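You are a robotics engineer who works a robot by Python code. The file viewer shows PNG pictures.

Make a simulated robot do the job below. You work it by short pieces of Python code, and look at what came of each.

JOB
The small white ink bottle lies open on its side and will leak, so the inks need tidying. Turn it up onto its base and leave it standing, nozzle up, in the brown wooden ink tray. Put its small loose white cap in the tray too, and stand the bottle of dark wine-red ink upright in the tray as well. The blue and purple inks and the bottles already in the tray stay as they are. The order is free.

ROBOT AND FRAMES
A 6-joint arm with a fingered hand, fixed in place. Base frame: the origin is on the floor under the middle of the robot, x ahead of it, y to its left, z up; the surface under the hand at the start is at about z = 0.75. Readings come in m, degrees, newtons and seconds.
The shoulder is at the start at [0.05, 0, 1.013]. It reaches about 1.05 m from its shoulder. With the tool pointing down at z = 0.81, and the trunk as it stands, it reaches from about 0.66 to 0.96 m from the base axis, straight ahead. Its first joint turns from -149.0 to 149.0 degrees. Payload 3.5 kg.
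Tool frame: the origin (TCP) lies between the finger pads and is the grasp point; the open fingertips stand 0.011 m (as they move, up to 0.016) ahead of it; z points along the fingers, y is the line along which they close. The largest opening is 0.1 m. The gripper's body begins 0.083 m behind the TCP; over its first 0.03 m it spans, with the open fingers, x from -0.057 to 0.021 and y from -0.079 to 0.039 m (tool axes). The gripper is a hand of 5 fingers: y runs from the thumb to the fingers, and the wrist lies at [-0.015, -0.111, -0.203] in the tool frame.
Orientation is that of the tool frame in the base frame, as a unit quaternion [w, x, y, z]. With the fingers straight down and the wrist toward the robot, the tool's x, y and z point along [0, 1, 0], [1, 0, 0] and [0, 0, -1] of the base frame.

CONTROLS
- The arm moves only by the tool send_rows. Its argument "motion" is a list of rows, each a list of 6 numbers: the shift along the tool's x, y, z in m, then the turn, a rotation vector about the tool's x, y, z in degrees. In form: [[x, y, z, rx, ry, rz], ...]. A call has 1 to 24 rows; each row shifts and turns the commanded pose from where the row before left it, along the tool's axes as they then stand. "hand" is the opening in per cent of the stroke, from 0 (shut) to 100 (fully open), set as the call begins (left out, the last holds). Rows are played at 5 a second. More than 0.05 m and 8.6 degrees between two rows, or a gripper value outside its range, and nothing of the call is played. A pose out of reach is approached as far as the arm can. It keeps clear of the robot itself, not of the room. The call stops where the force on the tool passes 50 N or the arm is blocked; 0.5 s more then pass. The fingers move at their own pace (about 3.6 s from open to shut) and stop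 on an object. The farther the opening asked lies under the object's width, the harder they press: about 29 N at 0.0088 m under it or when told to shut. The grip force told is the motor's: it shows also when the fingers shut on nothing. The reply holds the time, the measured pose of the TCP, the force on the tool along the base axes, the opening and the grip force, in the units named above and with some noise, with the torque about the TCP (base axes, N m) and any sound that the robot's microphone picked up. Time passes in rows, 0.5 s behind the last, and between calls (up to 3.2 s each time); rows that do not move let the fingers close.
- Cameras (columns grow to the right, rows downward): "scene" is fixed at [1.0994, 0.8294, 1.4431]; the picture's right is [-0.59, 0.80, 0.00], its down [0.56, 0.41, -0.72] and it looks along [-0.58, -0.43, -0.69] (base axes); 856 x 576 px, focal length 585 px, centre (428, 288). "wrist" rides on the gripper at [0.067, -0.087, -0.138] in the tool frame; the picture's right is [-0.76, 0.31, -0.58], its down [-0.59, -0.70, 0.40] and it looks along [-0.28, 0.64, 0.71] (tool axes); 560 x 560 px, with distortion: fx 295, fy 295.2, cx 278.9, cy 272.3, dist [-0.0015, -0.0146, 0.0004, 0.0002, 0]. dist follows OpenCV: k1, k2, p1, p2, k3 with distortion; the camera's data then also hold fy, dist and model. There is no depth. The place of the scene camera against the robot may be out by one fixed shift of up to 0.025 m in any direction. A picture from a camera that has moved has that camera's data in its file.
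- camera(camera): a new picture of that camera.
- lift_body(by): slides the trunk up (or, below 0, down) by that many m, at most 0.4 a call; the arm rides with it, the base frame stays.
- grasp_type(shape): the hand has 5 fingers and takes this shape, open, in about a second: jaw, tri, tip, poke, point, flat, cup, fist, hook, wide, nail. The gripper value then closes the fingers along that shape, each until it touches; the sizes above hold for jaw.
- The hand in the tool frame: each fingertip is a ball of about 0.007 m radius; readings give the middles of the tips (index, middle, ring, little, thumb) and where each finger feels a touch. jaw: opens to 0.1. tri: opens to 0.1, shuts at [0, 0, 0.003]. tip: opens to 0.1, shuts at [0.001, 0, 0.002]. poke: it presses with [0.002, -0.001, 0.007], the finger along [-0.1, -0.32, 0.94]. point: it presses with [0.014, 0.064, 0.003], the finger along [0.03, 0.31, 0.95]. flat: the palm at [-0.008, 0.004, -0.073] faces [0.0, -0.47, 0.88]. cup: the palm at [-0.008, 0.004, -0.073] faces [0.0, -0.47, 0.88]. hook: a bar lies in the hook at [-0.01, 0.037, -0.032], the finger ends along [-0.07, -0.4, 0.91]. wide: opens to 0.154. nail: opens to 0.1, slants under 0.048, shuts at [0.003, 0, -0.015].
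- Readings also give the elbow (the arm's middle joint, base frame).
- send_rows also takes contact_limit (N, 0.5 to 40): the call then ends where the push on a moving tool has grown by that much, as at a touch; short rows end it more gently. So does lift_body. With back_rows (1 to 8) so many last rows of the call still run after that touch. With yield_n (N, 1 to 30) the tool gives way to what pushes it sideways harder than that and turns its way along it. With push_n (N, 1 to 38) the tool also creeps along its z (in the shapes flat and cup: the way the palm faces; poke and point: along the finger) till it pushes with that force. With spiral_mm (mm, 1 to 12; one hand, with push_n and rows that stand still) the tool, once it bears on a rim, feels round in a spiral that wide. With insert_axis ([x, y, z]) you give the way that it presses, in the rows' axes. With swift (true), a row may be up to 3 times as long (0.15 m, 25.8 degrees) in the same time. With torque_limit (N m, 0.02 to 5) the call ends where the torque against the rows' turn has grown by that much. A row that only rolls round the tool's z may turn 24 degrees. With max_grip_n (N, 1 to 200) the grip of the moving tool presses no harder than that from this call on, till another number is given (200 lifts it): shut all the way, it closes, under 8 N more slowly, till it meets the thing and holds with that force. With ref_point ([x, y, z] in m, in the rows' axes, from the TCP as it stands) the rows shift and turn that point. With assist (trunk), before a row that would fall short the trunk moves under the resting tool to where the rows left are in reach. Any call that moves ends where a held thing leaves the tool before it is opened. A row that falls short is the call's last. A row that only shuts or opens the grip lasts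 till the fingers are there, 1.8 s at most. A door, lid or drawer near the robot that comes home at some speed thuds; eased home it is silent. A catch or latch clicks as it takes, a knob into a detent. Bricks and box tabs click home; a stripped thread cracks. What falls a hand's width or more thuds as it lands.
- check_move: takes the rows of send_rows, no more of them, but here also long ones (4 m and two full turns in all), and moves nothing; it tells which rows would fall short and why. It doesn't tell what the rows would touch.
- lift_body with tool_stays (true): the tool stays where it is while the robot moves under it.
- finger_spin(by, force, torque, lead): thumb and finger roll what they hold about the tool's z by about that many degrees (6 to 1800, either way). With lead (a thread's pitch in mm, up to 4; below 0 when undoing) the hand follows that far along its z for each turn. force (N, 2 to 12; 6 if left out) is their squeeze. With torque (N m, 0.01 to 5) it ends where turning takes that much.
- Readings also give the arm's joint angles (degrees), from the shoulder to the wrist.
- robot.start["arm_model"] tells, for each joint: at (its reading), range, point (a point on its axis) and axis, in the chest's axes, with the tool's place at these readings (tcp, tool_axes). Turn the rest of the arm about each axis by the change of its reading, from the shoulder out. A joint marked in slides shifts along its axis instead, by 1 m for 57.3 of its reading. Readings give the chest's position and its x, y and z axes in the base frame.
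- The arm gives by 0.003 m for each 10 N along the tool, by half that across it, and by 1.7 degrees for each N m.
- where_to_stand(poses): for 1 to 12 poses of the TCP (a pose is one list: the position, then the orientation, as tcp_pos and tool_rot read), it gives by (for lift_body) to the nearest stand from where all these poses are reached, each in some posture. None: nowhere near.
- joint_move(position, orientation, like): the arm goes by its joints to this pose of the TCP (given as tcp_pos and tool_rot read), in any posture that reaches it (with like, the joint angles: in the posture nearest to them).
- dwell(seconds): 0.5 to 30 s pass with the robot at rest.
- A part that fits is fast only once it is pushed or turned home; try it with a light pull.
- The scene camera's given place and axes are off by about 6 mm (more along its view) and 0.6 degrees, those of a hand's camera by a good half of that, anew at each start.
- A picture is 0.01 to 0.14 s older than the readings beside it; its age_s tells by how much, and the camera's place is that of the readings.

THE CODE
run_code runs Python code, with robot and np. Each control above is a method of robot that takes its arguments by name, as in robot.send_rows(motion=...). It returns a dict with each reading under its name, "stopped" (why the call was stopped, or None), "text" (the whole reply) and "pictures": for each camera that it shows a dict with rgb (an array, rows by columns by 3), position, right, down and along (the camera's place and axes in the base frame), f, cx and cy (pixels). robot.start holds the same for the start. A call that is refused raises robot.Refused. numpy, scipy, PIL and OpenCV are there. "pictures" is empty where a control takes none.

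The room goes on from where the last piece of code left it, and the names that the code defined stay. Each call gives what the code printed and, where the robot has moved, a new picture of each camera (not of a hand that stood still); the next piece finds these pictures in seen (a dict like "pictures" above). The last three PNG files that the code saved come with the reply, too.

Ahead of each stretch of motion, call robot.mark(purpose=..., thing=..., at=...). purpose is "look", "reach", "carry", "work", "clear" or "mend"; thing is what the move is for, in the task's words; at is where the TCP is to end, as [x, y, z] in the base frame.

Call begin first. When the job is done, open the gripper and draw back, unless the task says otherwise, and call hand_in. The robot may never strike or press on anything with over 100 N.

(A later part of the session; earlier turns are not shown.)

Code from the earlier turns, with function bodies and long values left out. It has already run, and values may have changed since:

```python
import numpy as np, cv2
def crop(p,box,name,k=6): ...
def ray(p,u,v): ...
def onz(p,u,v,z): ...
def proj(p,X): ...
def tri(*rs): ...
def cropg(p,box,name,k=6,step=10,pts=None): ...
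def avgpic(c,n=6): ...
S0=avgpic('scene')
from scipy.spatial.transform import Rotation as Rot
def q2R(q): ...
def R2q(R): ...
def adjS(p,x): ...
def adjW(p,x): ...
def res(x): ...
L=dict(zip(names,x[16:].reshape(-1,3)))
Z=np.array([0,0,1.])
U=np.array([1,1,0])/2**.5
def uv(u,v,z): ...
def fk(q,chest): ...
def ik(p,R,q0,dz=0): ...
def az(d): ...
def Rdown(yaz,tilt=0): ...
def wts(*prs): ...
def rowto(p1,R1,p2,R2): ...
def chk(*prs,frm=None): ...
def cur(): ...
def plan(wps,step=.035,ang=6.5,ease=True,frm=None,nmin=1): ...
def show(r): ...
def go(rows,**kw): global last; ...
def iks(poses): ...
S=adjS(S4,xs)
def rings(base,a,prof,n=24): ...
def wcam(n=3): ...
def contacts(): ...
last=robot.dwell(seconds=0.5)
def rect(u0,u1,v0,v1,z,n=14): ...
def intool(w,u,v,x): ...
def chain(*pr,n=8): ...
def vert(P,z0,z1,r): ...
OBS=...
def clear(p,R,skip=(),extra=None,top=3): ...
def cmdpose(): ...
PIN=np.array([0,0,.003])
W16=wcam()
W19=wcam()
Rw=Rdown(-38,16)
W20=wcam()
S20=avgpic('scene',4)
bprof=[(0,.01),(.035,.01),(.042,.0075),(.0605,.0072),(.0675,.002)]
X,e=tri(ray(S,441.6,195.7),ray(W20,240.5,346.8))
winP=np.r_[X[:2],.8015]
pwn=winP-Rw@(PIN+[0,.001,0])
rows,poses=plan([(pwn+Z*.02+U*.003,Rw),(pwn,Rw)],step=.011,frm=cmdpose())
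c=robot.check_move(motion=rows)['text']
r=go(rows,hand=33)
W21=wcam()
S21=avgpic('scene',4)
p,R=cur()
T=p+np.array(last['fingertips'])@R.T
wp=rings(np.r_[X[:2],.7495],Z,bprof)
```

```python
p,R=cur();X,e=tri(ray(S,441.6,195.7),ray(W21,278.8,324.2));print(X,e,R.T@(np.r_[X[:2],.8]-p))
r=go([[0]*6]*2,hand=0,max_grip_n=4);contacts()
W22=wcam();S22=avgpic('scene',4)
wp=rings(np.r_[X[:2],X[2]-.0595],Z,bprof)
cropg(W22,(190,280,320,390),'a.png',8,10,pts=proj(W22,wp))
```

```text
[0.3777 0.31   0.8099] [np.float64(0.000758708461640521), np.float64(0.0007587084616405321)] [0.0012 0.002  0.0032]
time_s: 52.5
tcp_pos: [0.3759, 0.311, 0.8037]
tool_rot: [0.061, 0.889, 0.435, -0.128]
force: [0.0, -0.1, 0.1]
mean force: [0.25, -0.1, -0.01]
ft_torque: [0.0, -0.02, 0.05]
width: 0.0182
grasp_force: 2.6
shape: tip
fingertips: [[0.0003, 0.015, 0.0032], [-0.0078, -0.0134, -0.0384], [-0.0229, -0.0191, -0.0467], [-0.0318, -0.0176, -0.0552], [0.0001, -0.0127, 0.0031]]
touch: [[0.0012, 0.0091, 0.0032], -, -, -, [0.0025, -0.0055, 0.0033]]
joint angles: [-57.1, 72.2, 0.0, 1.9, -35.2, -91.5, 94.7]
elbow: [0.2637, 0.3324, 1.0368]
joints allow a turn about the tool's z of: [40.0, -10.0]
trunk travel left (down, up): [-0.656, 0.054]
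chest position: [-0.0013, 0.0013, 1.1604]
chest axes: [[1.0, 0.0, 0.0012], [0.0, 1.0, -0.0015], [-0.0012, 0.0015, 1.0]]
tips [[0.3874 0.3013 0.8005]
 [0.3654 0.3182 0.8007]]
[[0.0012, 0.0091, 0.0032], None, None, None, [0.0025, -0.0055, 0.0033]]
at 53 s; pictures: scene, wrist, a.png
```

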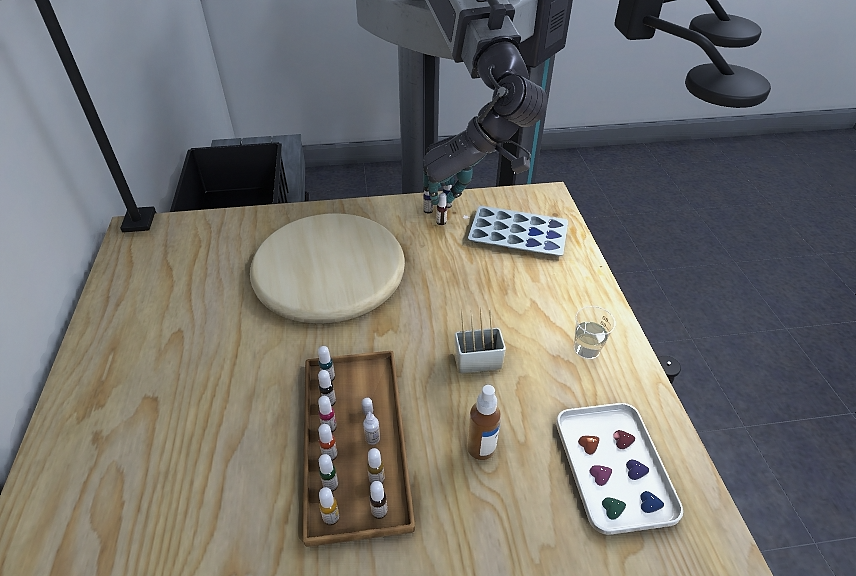

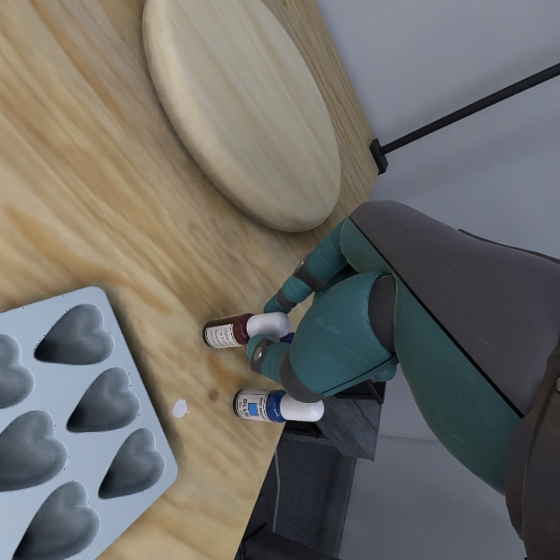

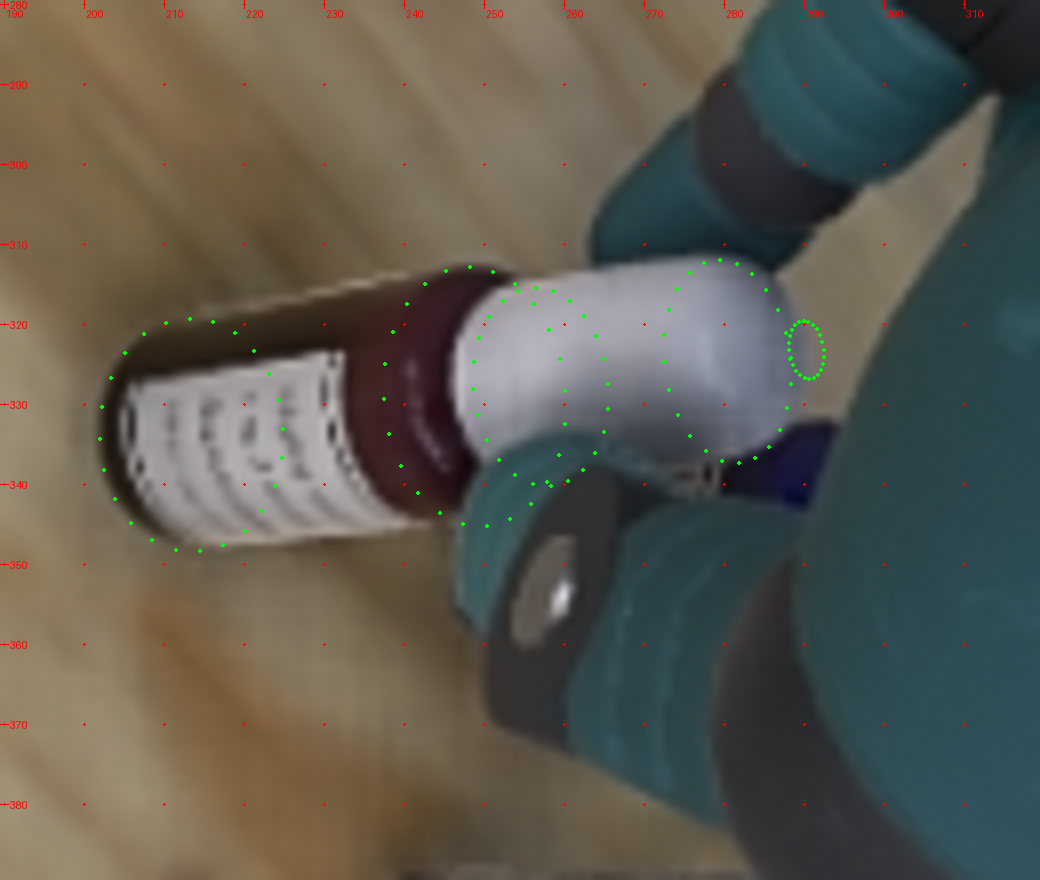

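```python
W23=wcam()
a=np.concatenate([w['rgb'][295:365,195:305] for w in(W21,W22,W23)],0)
cropg(a,(0,0,110,210),'a.png',6,10)
```

```text
at 53 s; pictures: a.png
```

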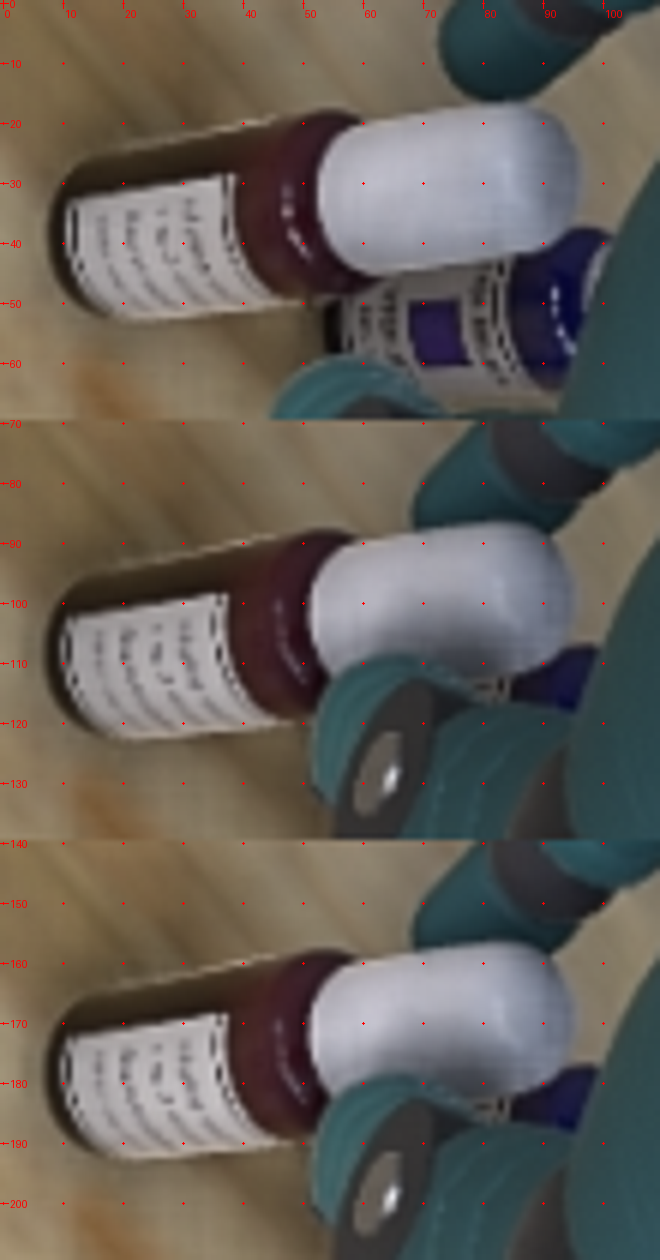

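```python
pN,RN=cur();wT=(wp-pN)@RN
pt=uv(.843,-.21,.808)
robot.mark(purpose='carry',thing='bottle of dark wine-red ink',at=[float(v) for v in pt])
r=go([[0]*6]+[rowto(pN,RN,pN+Z*d,RN) for d in(.002,.003)])
W24=wcam();p,R=cur()
cropg(W24,(190,280,320,390),'a.png',8,10,pts=proj(W24,p+wT@R.T))
```

```text
time_s: 53.4
tcp_pos: [0.3753, 0.3108, 0.8097]
tool_rot: [0.061, 0.889, 0.435, -0.128]
force: [0.6, 0.4, -0.6]
ft_torque: [-0.02, -0.04, 0.0]
width: 0.0173
grasp_force: 2.9
shape: tip
fingertips: [[0.0003, 0.015, 0.0032], [-0.0075, -0.0137, -0.0401], [-0.0232, -0.018, -0.0485], [-0.0318, -0.0167, -0.0564], [0.0002, -0.0112, 0.0036]]
touch: [[0.0023, 0.0104, 0.0032], -, -, -, [0.0015, -0.0059, 0.0034]]
joint angles: [-57.1, 72.7, 0.0, 1.8, -35.2, -91.9, 94.4]
elbow: [0.2645, 0.3309, 1.0397]
joints allow a turn about the tool's z of: [40.0, -10.0]
trunk travel left (down, up): [-0.656, 0.054]
chest position: [-0.0013, 0.0013, 1.1604]
chest axes: [[1.0, 0.0, 0.0013], [0.0, 1.0, -0.0015], [-0.0013, 0.0015, 1.0]]
at 53 s; pictures: scene, wrist, a.png
```

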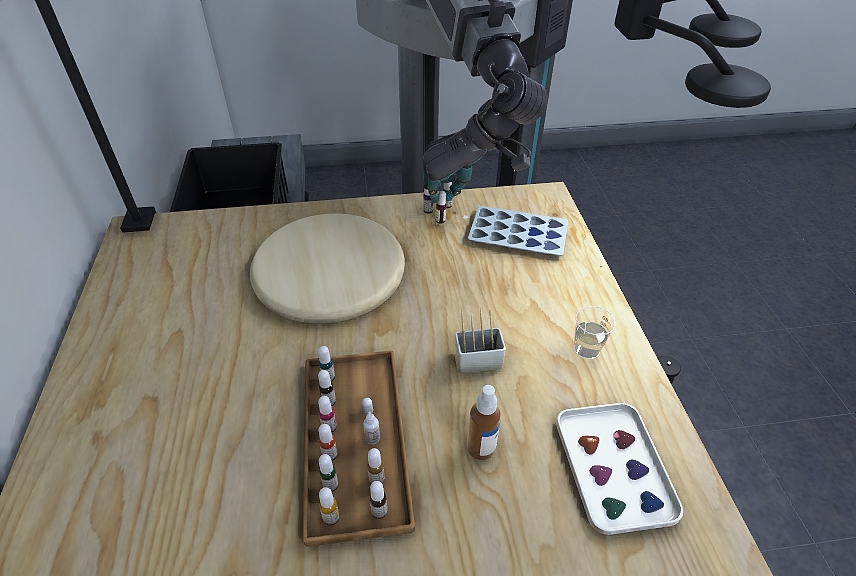

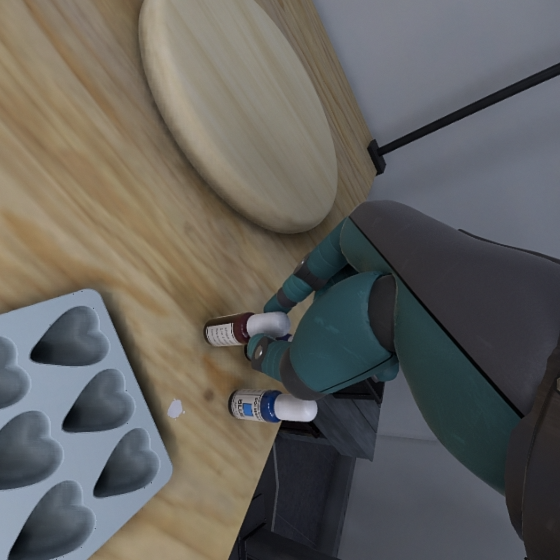

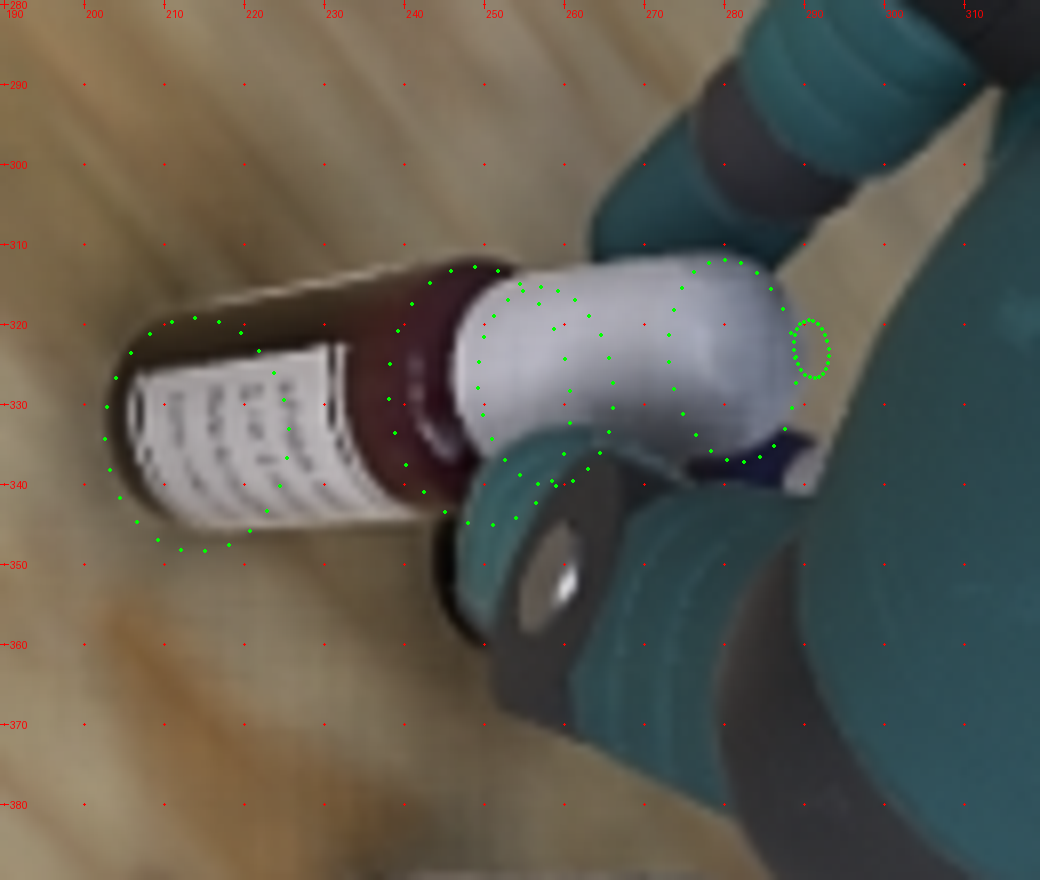

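```python
last=robot.dwell(seconds=1.0);print(last['text'])
W25=wcam()
def shift(a,b,box):
    g=lambda w:cv2.cvtColor(w['rgb'],cv2.COLOR_RGB2GRAY).astype(np.float32)
    A=g(a)[box[1]:box[3],box[0]:box[2]];Mx=np.array([[1,0,box[0]],[0,1,box[1]]],np.float32)
    cc,Mx=cv2.findTransformECC(A,g(b),Mx,cv2.MOTION_TRANSLATION,(3,100,1e-6),None,1);return Mx[:,2]-box[:2]
print(shift(W24,W25,(228,318,254,334)),shift(W24,W25,(206,322,230,342)),shift(W22,W24,(238,318,254,334)))
```

```text
time_s: 54.4
tcp_pos: [0.3754, 0.3109, 0.8096]
tool_rot: [0.061, 0.889, 0.435, -0.128]
force: [-1.5, -0.8, -0.3]
mean force: [-0.2, -0.05, -0.01]
ft_torque: [0.0, 0.02, -0.04]
width: 0.0173
grasp_force: 3.4
shape: tip
fingertips: [[0.0003, 0.015, 0.0032], [-0.0081, -0.015, -0.0411], [-0.023, -0.0188, -0.0492], [-0.0318, -0.0167, -0.0564], [0.0016, -0.0107, 0.0027]]
touch: [[0.001, 0.0099, 0.003], -, -, -, [0.0022, -0.0042, 0.0014]]
joint angles: [-57.1, 72.7, 0.0, 1.8, -35.2, -91.9, 94.4]
elbow: [0.2645, 0.3309, 1.0397]
trunk travel left (down, up): [-0.656, 0.054]
chest position: [-0.0012, 0.0013, 1.1604]
chest axes: [[1.0, 0.0, 0.0012], [0.0, 1.0, -0.0015], [-0.0012, 0.0015, 1.0]]
[ 0.2307 -0.4402] [ 0.0666 -0.3536] [ 0.0358 -0.8429]
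at 54 s; pictures: scene, wrist
```

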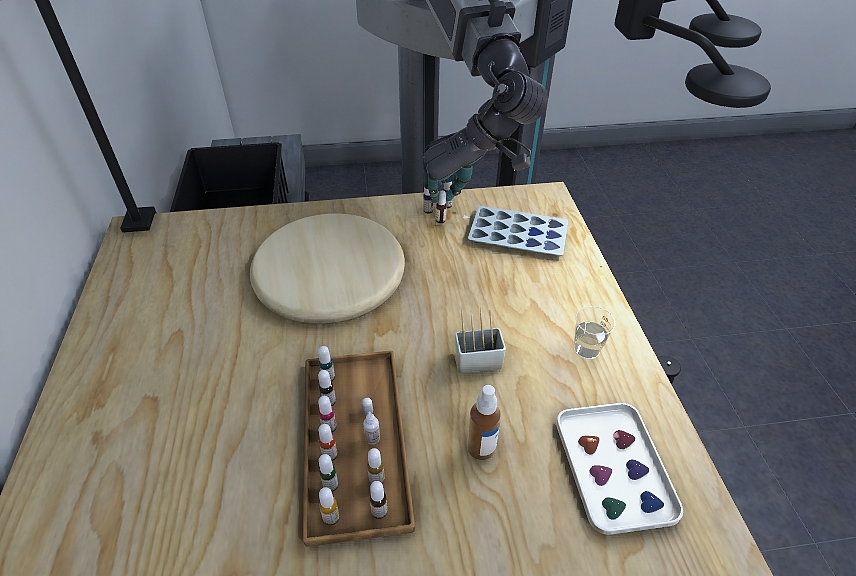

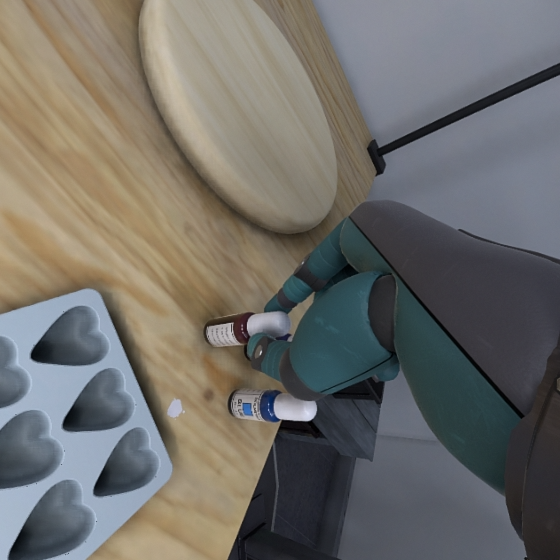

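```python
p,R=cur();up=RN.T@Z;c0=np.array([.002,.0025,.003]);heldN=chain((*(c0-up*.042),.012),(*(c0+up*.008),.008))
OBS.pop('wine',None);OBS['cap']=vert([.784,.4802],.76,.774,.0075)
tc=onz(S,327,262,.775);print(tc,np.linalg.norm(onz(S,405,262,.775)-tc))
th=np.linspace(0,6.28,120);OBS['turntable']=np.c_[tc[0]+.118*np.cos(th),tc[1]+.118*np.sin(th),np.full(120,.77),np.full(120,.015)]
Rt=Rot.from_rotvec(Z*np.radians(43)).as_matrix()@RN
Ry=lambda d:Rot.from_rotvec(Z*np.radians(d)).as_matrix()@RN
rows,poses=plan([(p+Z*.03+U*.025,Ry(1)),(uv(.66,-.15,.865),Ry(22)),(uv(.81,-.206,.858),Ry(41)),(uv(.842,-.21,.826),Rt)],step=.026,frm=cmdpose())
c=robot.check_move(motion=rows)['text'];print(len(rows),c);assert 'every row' in c
for (p_,R_),q in zip(poses,iks(poses)): print(p_,q.round(),clear(p_,R_,extra=heldN,top=1))
assert min(clear(p_,R_,extra=heldN,top=1)[0][0] for p_,R_ in poses)>.018
r=go(rows)
W26=wcam();S26=avgpic('scene',4);p,R=cur()
cropg(W26,(190,280,320,390),'a.png',8,10,pts=proj(W26,p+wT@R.T))
c=proj(S,p).astype(int)
cropg(S26,(c[0]-50,c[1]-40,c[0]+50,c[1]+70),'b.png',9,10,pts=proj(S,p+wT@R.T))
```

```text
[0.6113 0.2389 0.775 ] 0.1330839426385011
19 every row is in reach
fingertips at the last pose, as now bent (base frame): [[0.759, 0.448, 0.823], [0.729, 0.449, 0.868], [0.727, 0.437, 0.879], [0.729, 0.43, 0.889], [0.733, 0.446, 0.823]]
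[0.3754 0.3098 0.8091] [-57.  73.   0.   2. -35. -92.  95.] [(0.0222, 'held', 'purple')]
[0.3782 0.314  0.8163] [-57.  74.   0.   2. -35. -93.  94.] [(0.0271, 'held', 'purple')]
[0.3854 0.3228 0.8314] [-57.  76.   0.   2. -36. -94.  92.] [(0.0381, 'held', 'purple')]
[0.4039 0.3329 0.844 ] [-56.  77.   0.   3. -36. -94.  90.] [(0.0462, 'held', 'mould')]
[0.4275 0.3387 0.8506] [-55.  78.   0.   4. -37. -93.  86.] [(0.0531, 'held', 'mould')]
[0.4519 0.3426 0.8554] [-53.  79.   0.   4. -38. -91.  82.] [(0.0535, 'held', 'turntable')]
[0.4767 0.3457 0.8589] [-51.  80.   0.   5. -39. -88.  78.] [(0.0405, 'held', 'turntable')]
[0.5015 0.3486 0.8616] [-50.  80.   0.   6. -40. -85.  74.] [(0.0311, 'held', 'turntable')]
[0.5265 0.3518 0.8635] [-48.  80.   0.   6. -40. -83.  70.] [(0.0258, 'held', 'turntable')]
[0.5513 0.3559 0.8646] [-46.  81.   0.   7. -40. -80.  66.] [(0.0238, 'held', 'turntable')]
[0.5759 0.3615 0.865 ] [-45.  81.   0.   8. -40. -77.  63.] [(0.0234, 'held', 'turntable')]
[0.5999 0.369  0.8648] [-44.  81.   0.   9. -40. -75.  59.] [(0.0241, 'held', 'turntable')]
[0.6234 0.378  0.8644] [-43.  81.   0.  10. -40. -72.  56.] [(0.0269, 'held', 'turntable')]
[0.6465 0.3881 0.8637] [-42.  82.   0.  11. -39. -70.  53.] [(0.0336, 'held', 'turntable')]
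[0.6692 0.3991 0.8626] [-41.  82.   0.  12. -39. -67.  49.] [(0.0448, 'held', 'turntable')]
[0.6914 0.4109 0.861 ] [-40.  82.   0.  13. -38. -65.  46.] [(0.0432, 'held', 'rim')]
[0.713  0.4237 0.8588] [-40.  82.   0.  14. -37. -64.  43.] [(0.0369, 'held', 'rim')]
[0.731 0.436 0.848] [-40.  81.   0.  15. -37. -62.  42.] [(0.0327, 'held', 'rim')]
[0.74   0.4434 0.8331] [-40.  80.   0.  16. -37. -61.  42.] [(0.0294, 'held', 'rim')]
[0.7439 0.4469 0.826 ] [-40.  80.   0.  16. -37. -60.  42.] [(0.0269, 'held', 'rim')]
time_s: 58.7
tcp_pos: [0.7448, 0.4487, 0.8262]
tool_rot: [0.105, 0.669, 0.729, -0.096]
force: [-0.1, 1.3, 0.0]
ft_torque: [0.0, -0.02, -0.04]
width: 0.0147
grasp_force: 3.7
shape: tip
fingertips: [[0.0003, 0.015, 0.0032], [-0.0079, -0.0136, -0.0427], [-0.0231, -0.0194, -0.0508], [-0.0315, -0.017, -0.0579], [0.0, -0.0109, 0.0029]]
touch: [[0.0013, 0.0092, 0.0027], -, -, -, [0.0017, -0.005, 0.0023]]
joint angles: [-39.5, 79.8, 0.0, 16.3, -37.4, -60.1, 42.6]
elbow: [0.5548, 0.4167, 1.0424]
joints allow a turn about the tool's z of: [30.0, -80.0]
trunk travel left (down, up): [-0.656, 0.054]
chest position: [0.0001, 0.002, 1.1608]
chest axes: [[1.0, 0.0, 0.0005], [0.0, 1.0, -0.0017], [-0.0005, 0.0017, 1.0]]
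at 59 s; pictures: scene, wrist, a.png, b.png
```

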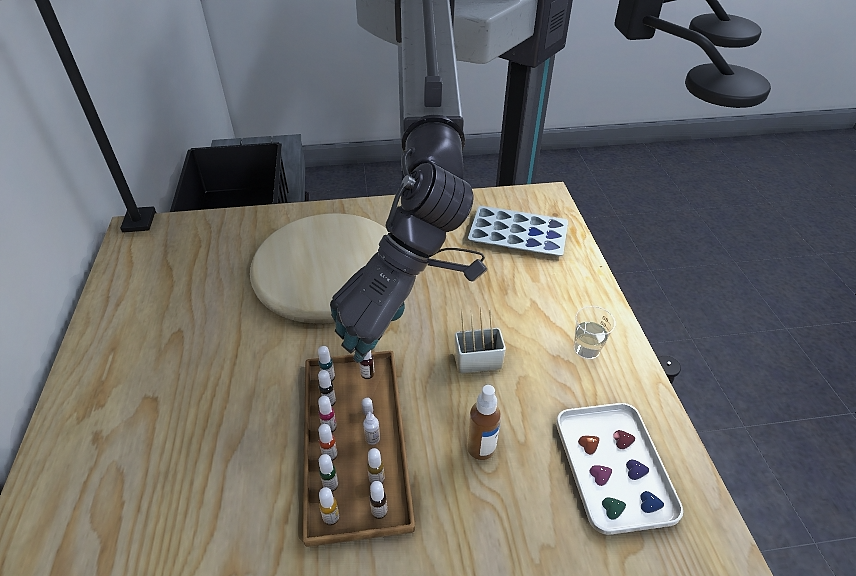

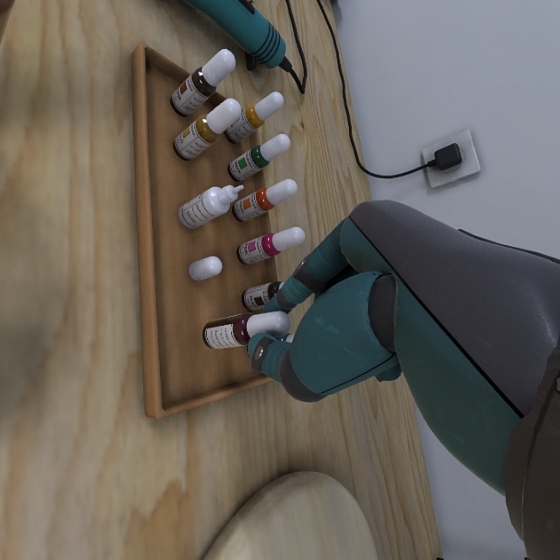

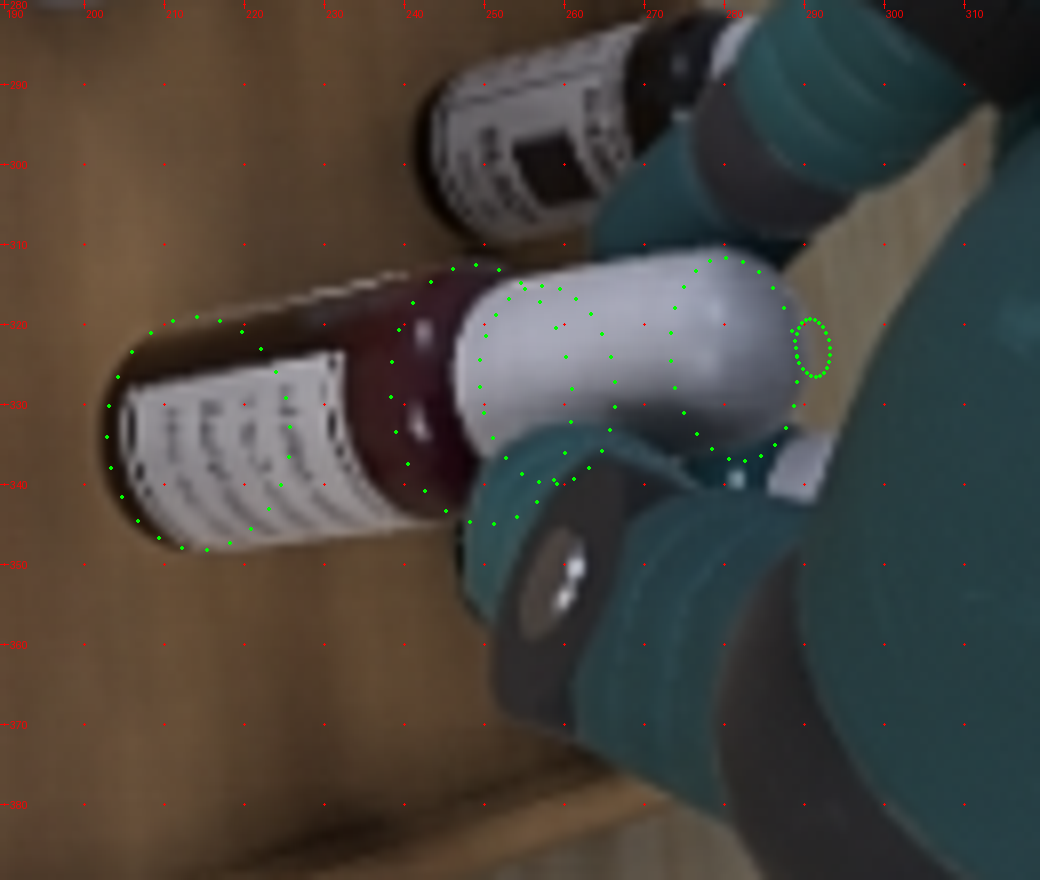

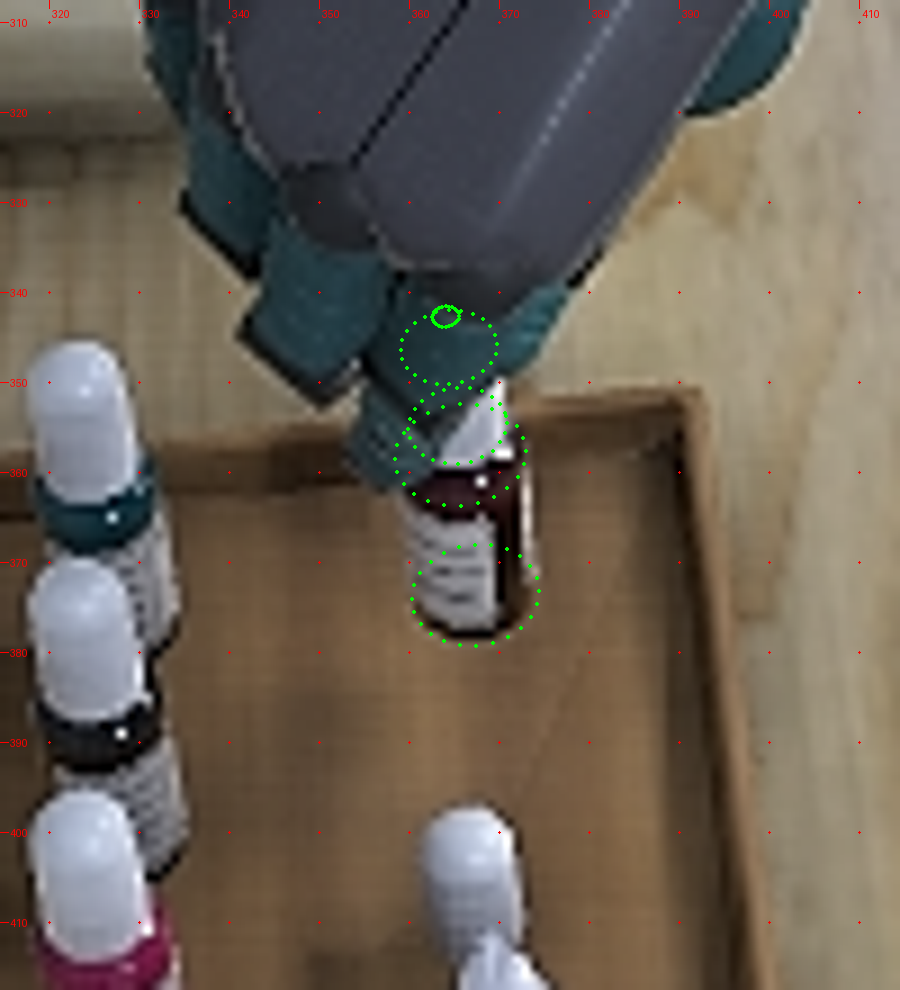

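```python
p,R=cur();pt=np.r_[p[:2],.812]
rows,poses=plan([(pt,Rt)],step=.006,frm=(p,R))
rows+=[rowto(pt,Rt,pt-Z*.001,Rt)]*8
c=robot.check_move(motion=rows)['text'];print(c,clear(pt-Z*.006,Rt));assert 'every row' in c
r=go(rows,contact_limit=1.3)
W27=wcam();S27=avgpic('scene',4);p,R=cur()
cropg(W27,(190,280,320,390),'a.png',8,10,pts=proj(W27,p+wT@R.T))
c=proj(S,p).astype(int)
cropg(S27,(c[0]-50,c[1]-40,c[0]+50,c[1]+70),'b.png',9,10,pts=proj(S,p+wT@R.T))
```

```text
every row is in reach
fingertips at the last pose, as now bent (base frame): [[0.759, 0.449, 0.8], [0.73, 0.45, 0.847], [0.726, 0.437, 0.859], [0.729, 0.431, 0.868], [0.733, 0.445, 0.801]] [(0.0289, 'index', 'black'), (0.0295, 'index', 'cap'), (0.0308, 'middle', 'black')]
time_s: 61.2
tcp_pos: [0.7449, 0.4473, 0.8081]
tool_rot: [0.103, 0.667, 0.732, -0.094]
force: [-0.2, -0.6, 2.3]
ft_torque: [0.0, -0.01, 0.01]
width: 0.0147
grasp_force: 3.7
shape: tip
fingertips: [[0.0003, 0.015, 0.0032], [-0.0081, -0.0155, -0.0432], [-0.0231, -0.0194, -0.0508], [-0.0315, -0.017, -0.0579], [0.0008, -0.0101, 0.0027]]
touch: [[0.0005, 0.0097, 0.0029], -, -, -, [0.0024, -0.0048, 0.0018]]
joint angles: [-39.3, 78.5, 0.0, 16.4, -37.2, -58.5, 42.9]
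elbow: [0.5554, 0.4144, 1.0289]
joints allow a turn about the tool's z of: [30.0, -80.0]
trunk travel left (down, up): [-0.656, 0.054]
chest position: [-0.0001, 0.0019, 1.1608]
chest axes: [[1.0, 0.0, 0.0007], [0.0, 1.0, -0.0016], [-0.0007, 0.0016, 1.0]]
stopped in row 10: the force on the tool changed by as much as was asked; the commanded pose now lies on the row's line, as far along as the tool got
at 61 s; pictures: scene, wrist, a.png, b.png
```

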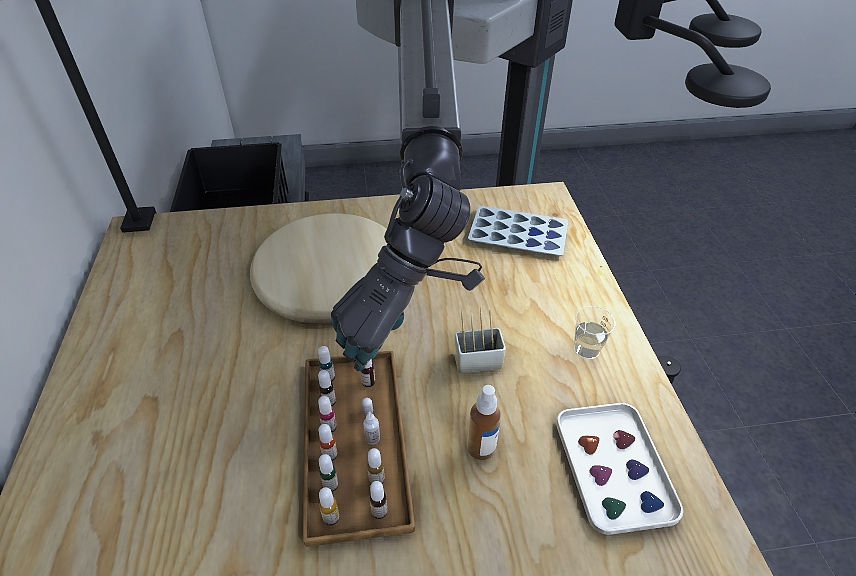

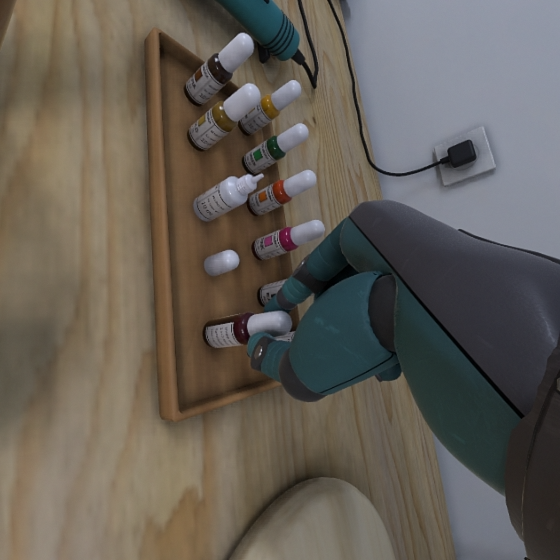

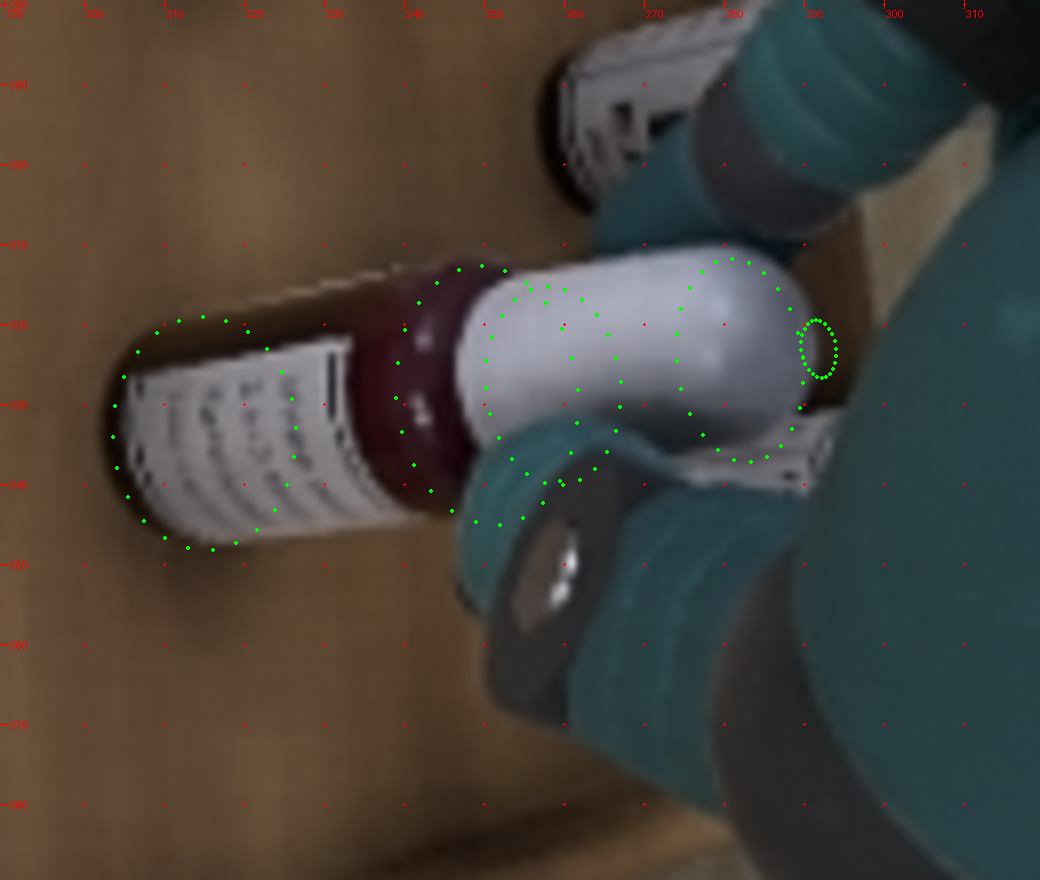

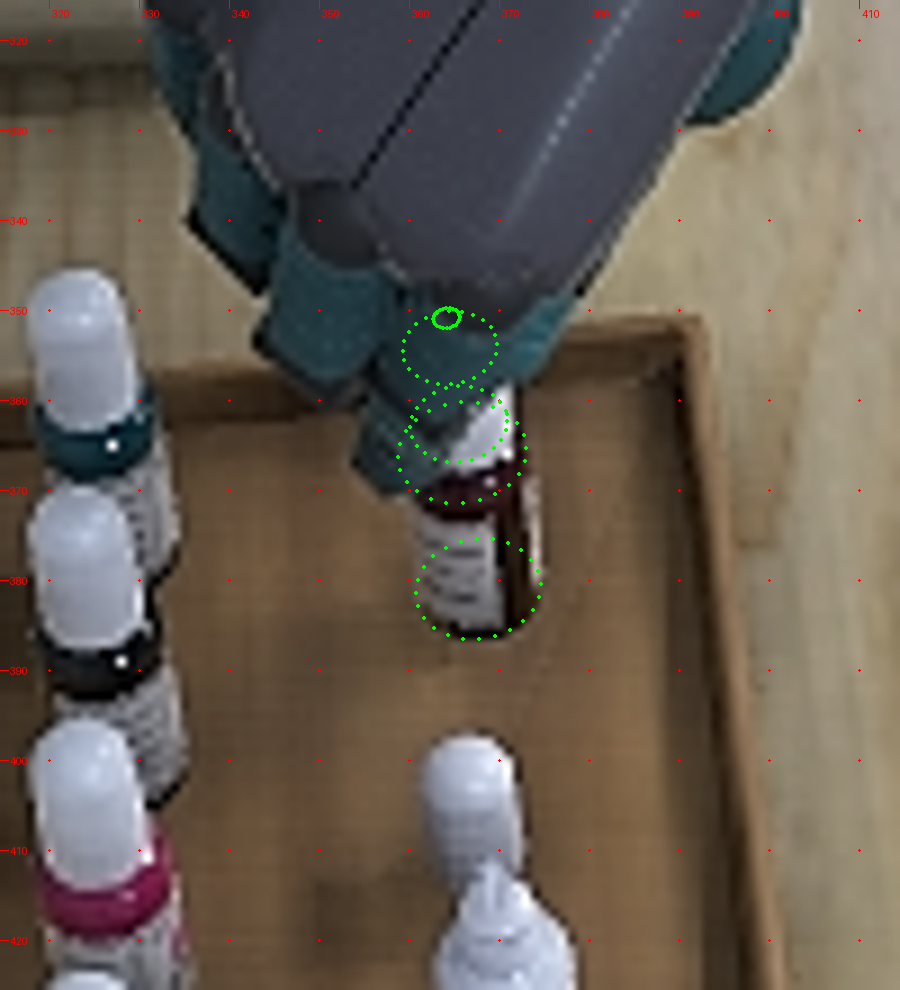

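```python
p,R=cur();pe=p+Z*.15-U*.12
rows,poses=plan([(p+Z*.05,R),(pe,R)],step=.028,frm=(p,R))
c=robot.check_move(motion=rows)['text'];print(c,len(rows));assert 'every row' in c
robot.mark(purpose='clear',thing='bottle of dark wine-red ink',at=[float(v) for v in pe])
r=go([[0]*6],hand=36)
assert r['width']>.03
r=go(rows,hand=100)
W28=wcam();S28=avgpic('scene',4)
cropg(np.concatenate([S0['rgb'][335:550,295:425],S28['rgb'][335:550,295:425]],1),(0,0,260,215),'a.png',5,1000)
cropg(np.concatenate([S0['rgb'][165:380,410:630],S28['rgb'][165:380,410:630]],1),(0,0,440,215),'b.png',3,1000)
```

```text
every row is in reach
fingertips at the last pose, as now bent (base frame): [[0.675, 0.364, 0.955], [0.645, 0.366, 1.003], [0.642, 0.353, 1.014], [0.645, 0.347, 1.023], [0.65, 0.362, 0.955]] 10
time_s: 62.9
tcp_pos: [0.7449, 0.4472, 0.8077]
tool_rot: [0.101, 0.666, 0.732, -0.098]
force: [0.1, -0.3, 0.0]
mean force: [-0.22, -0.04, 0.55]
ft_torque: [0.03, -0.04, 0.01]
width: 0.0397
grasp_force: 0.3
shape: tip
fingertips: [[0.0015, 0.0254, 0.0043], [-0.009, -0.0142, -0.0339], [-0.0229, -0.0166, -0.0408], [-0.0332, -0.0154, -0.049], [-0.0002, -0.0259, 0.0033]]
joint angles: [-39.3, 78.5, 0.0, 16.5, -37.0, -59.0, 42.5]
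elbow: [0.5556, 0.415, 1.0279]
joints allow a turn about the tool's z of: [30.0, -80.0]
trunk travel left (down, up): [-0.656, 0.054]
chest position: [0.0001, 0.002, 1.1608]
chest axes: [[1.0, 0.0, 0.0005], [0.0, 1.0, -0.0017], [-0.0005, 0.0017, 1.0]]
time_s: 65.3
tcp_pos: [0.659, 0.3626, 0.9585]
tool_rot: [0.101, 0.666, 0.732, -0.097]
force: [0.2, -0.4, 0.1]
ft_torque: [0.02, -0.01, 0.02]
width: 0.1001
grasp_force: 0.1
shape: tip
fingertips: [[0.0003, 0.0548, -0.0013], [-0.0093, -0.0119, -0.0323], [-0.0229, -0.0166, -0.0408], [-0.0332, -0.0154, -0.049], [0.0, -0.0578, 0.003]]
joint angles: [-38.2, 89.8, 0.0, 8.8, -33.4, -67.4, 34.3]
elbow: [0.4706, 0.3303, 1.157]
joints allow a turn about the tool's z of: [80.0, -90.0]
trunk travel left (down, up): [-0.656, 0.054]
chest position: [-0.0002, 0.0017, 1.1608]
chest axes: [[1.0, 0.0, 0.0008], [0.0, 1.0, -0.0015], [-0.0008, 0.0015, 1.0]]
at 65 s; pictures: scene, wrist, a.png, b.png
```

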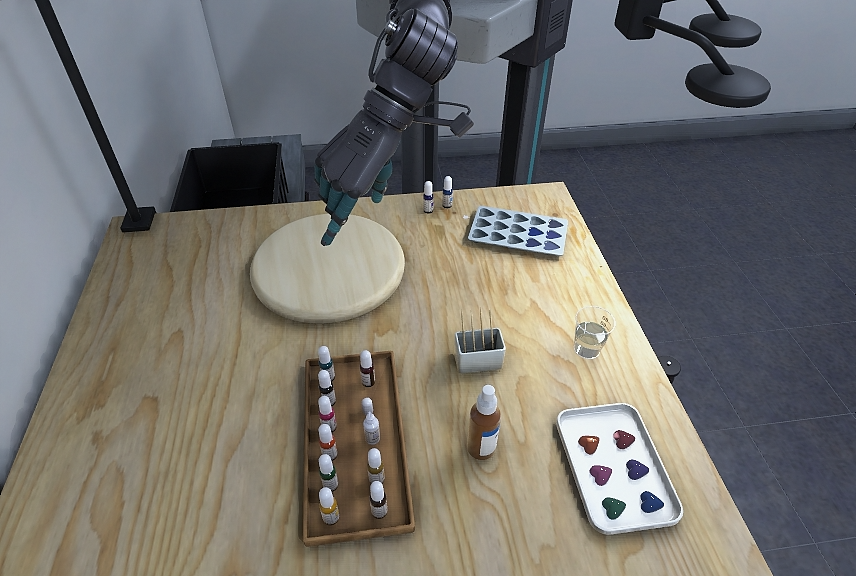

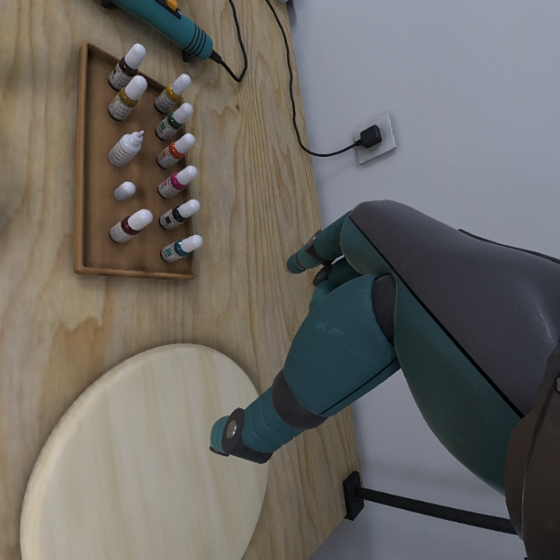

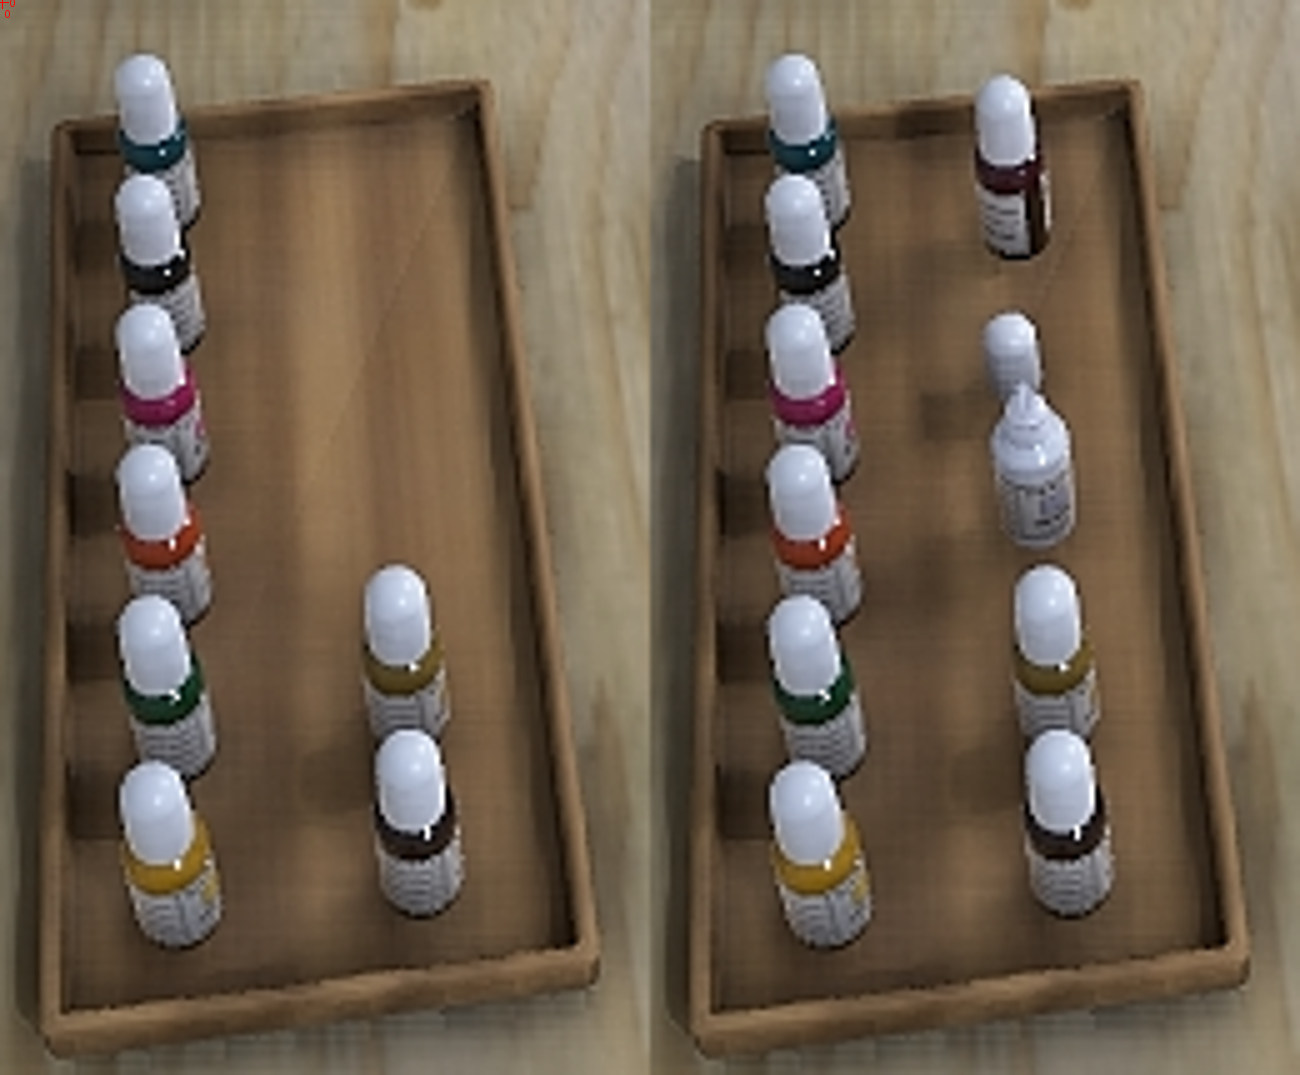

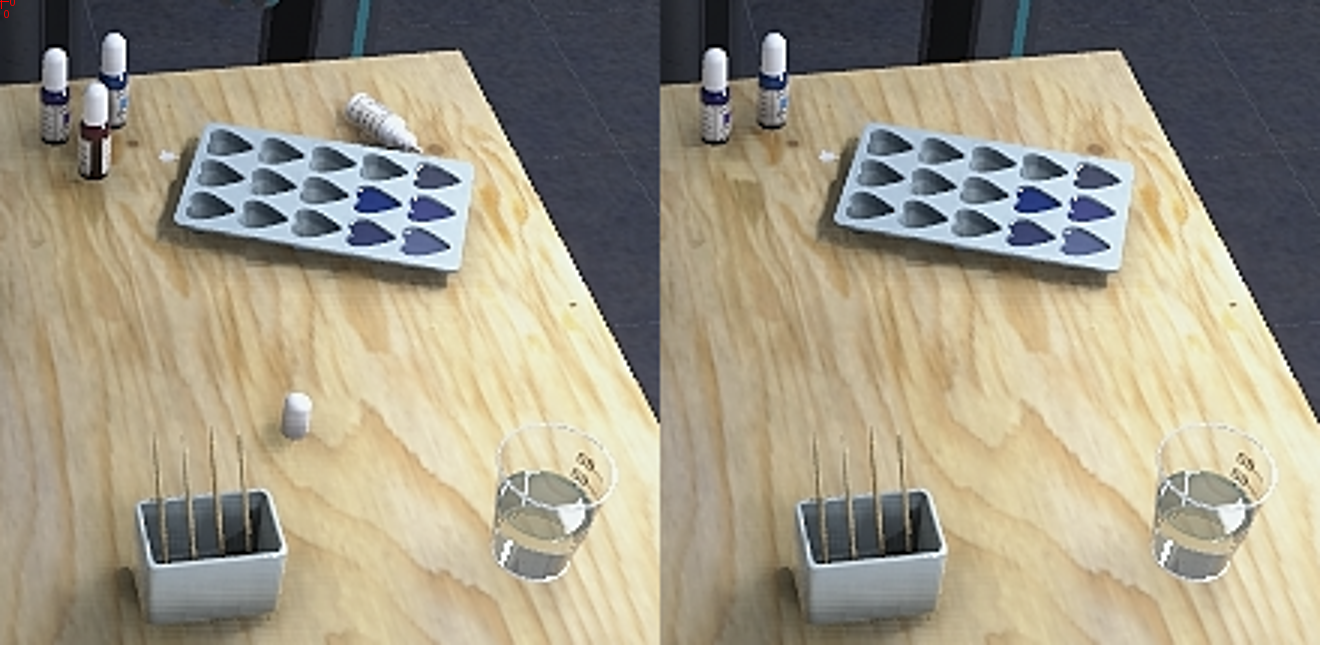

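Request:
hand_in()

```text
Handed in.
```

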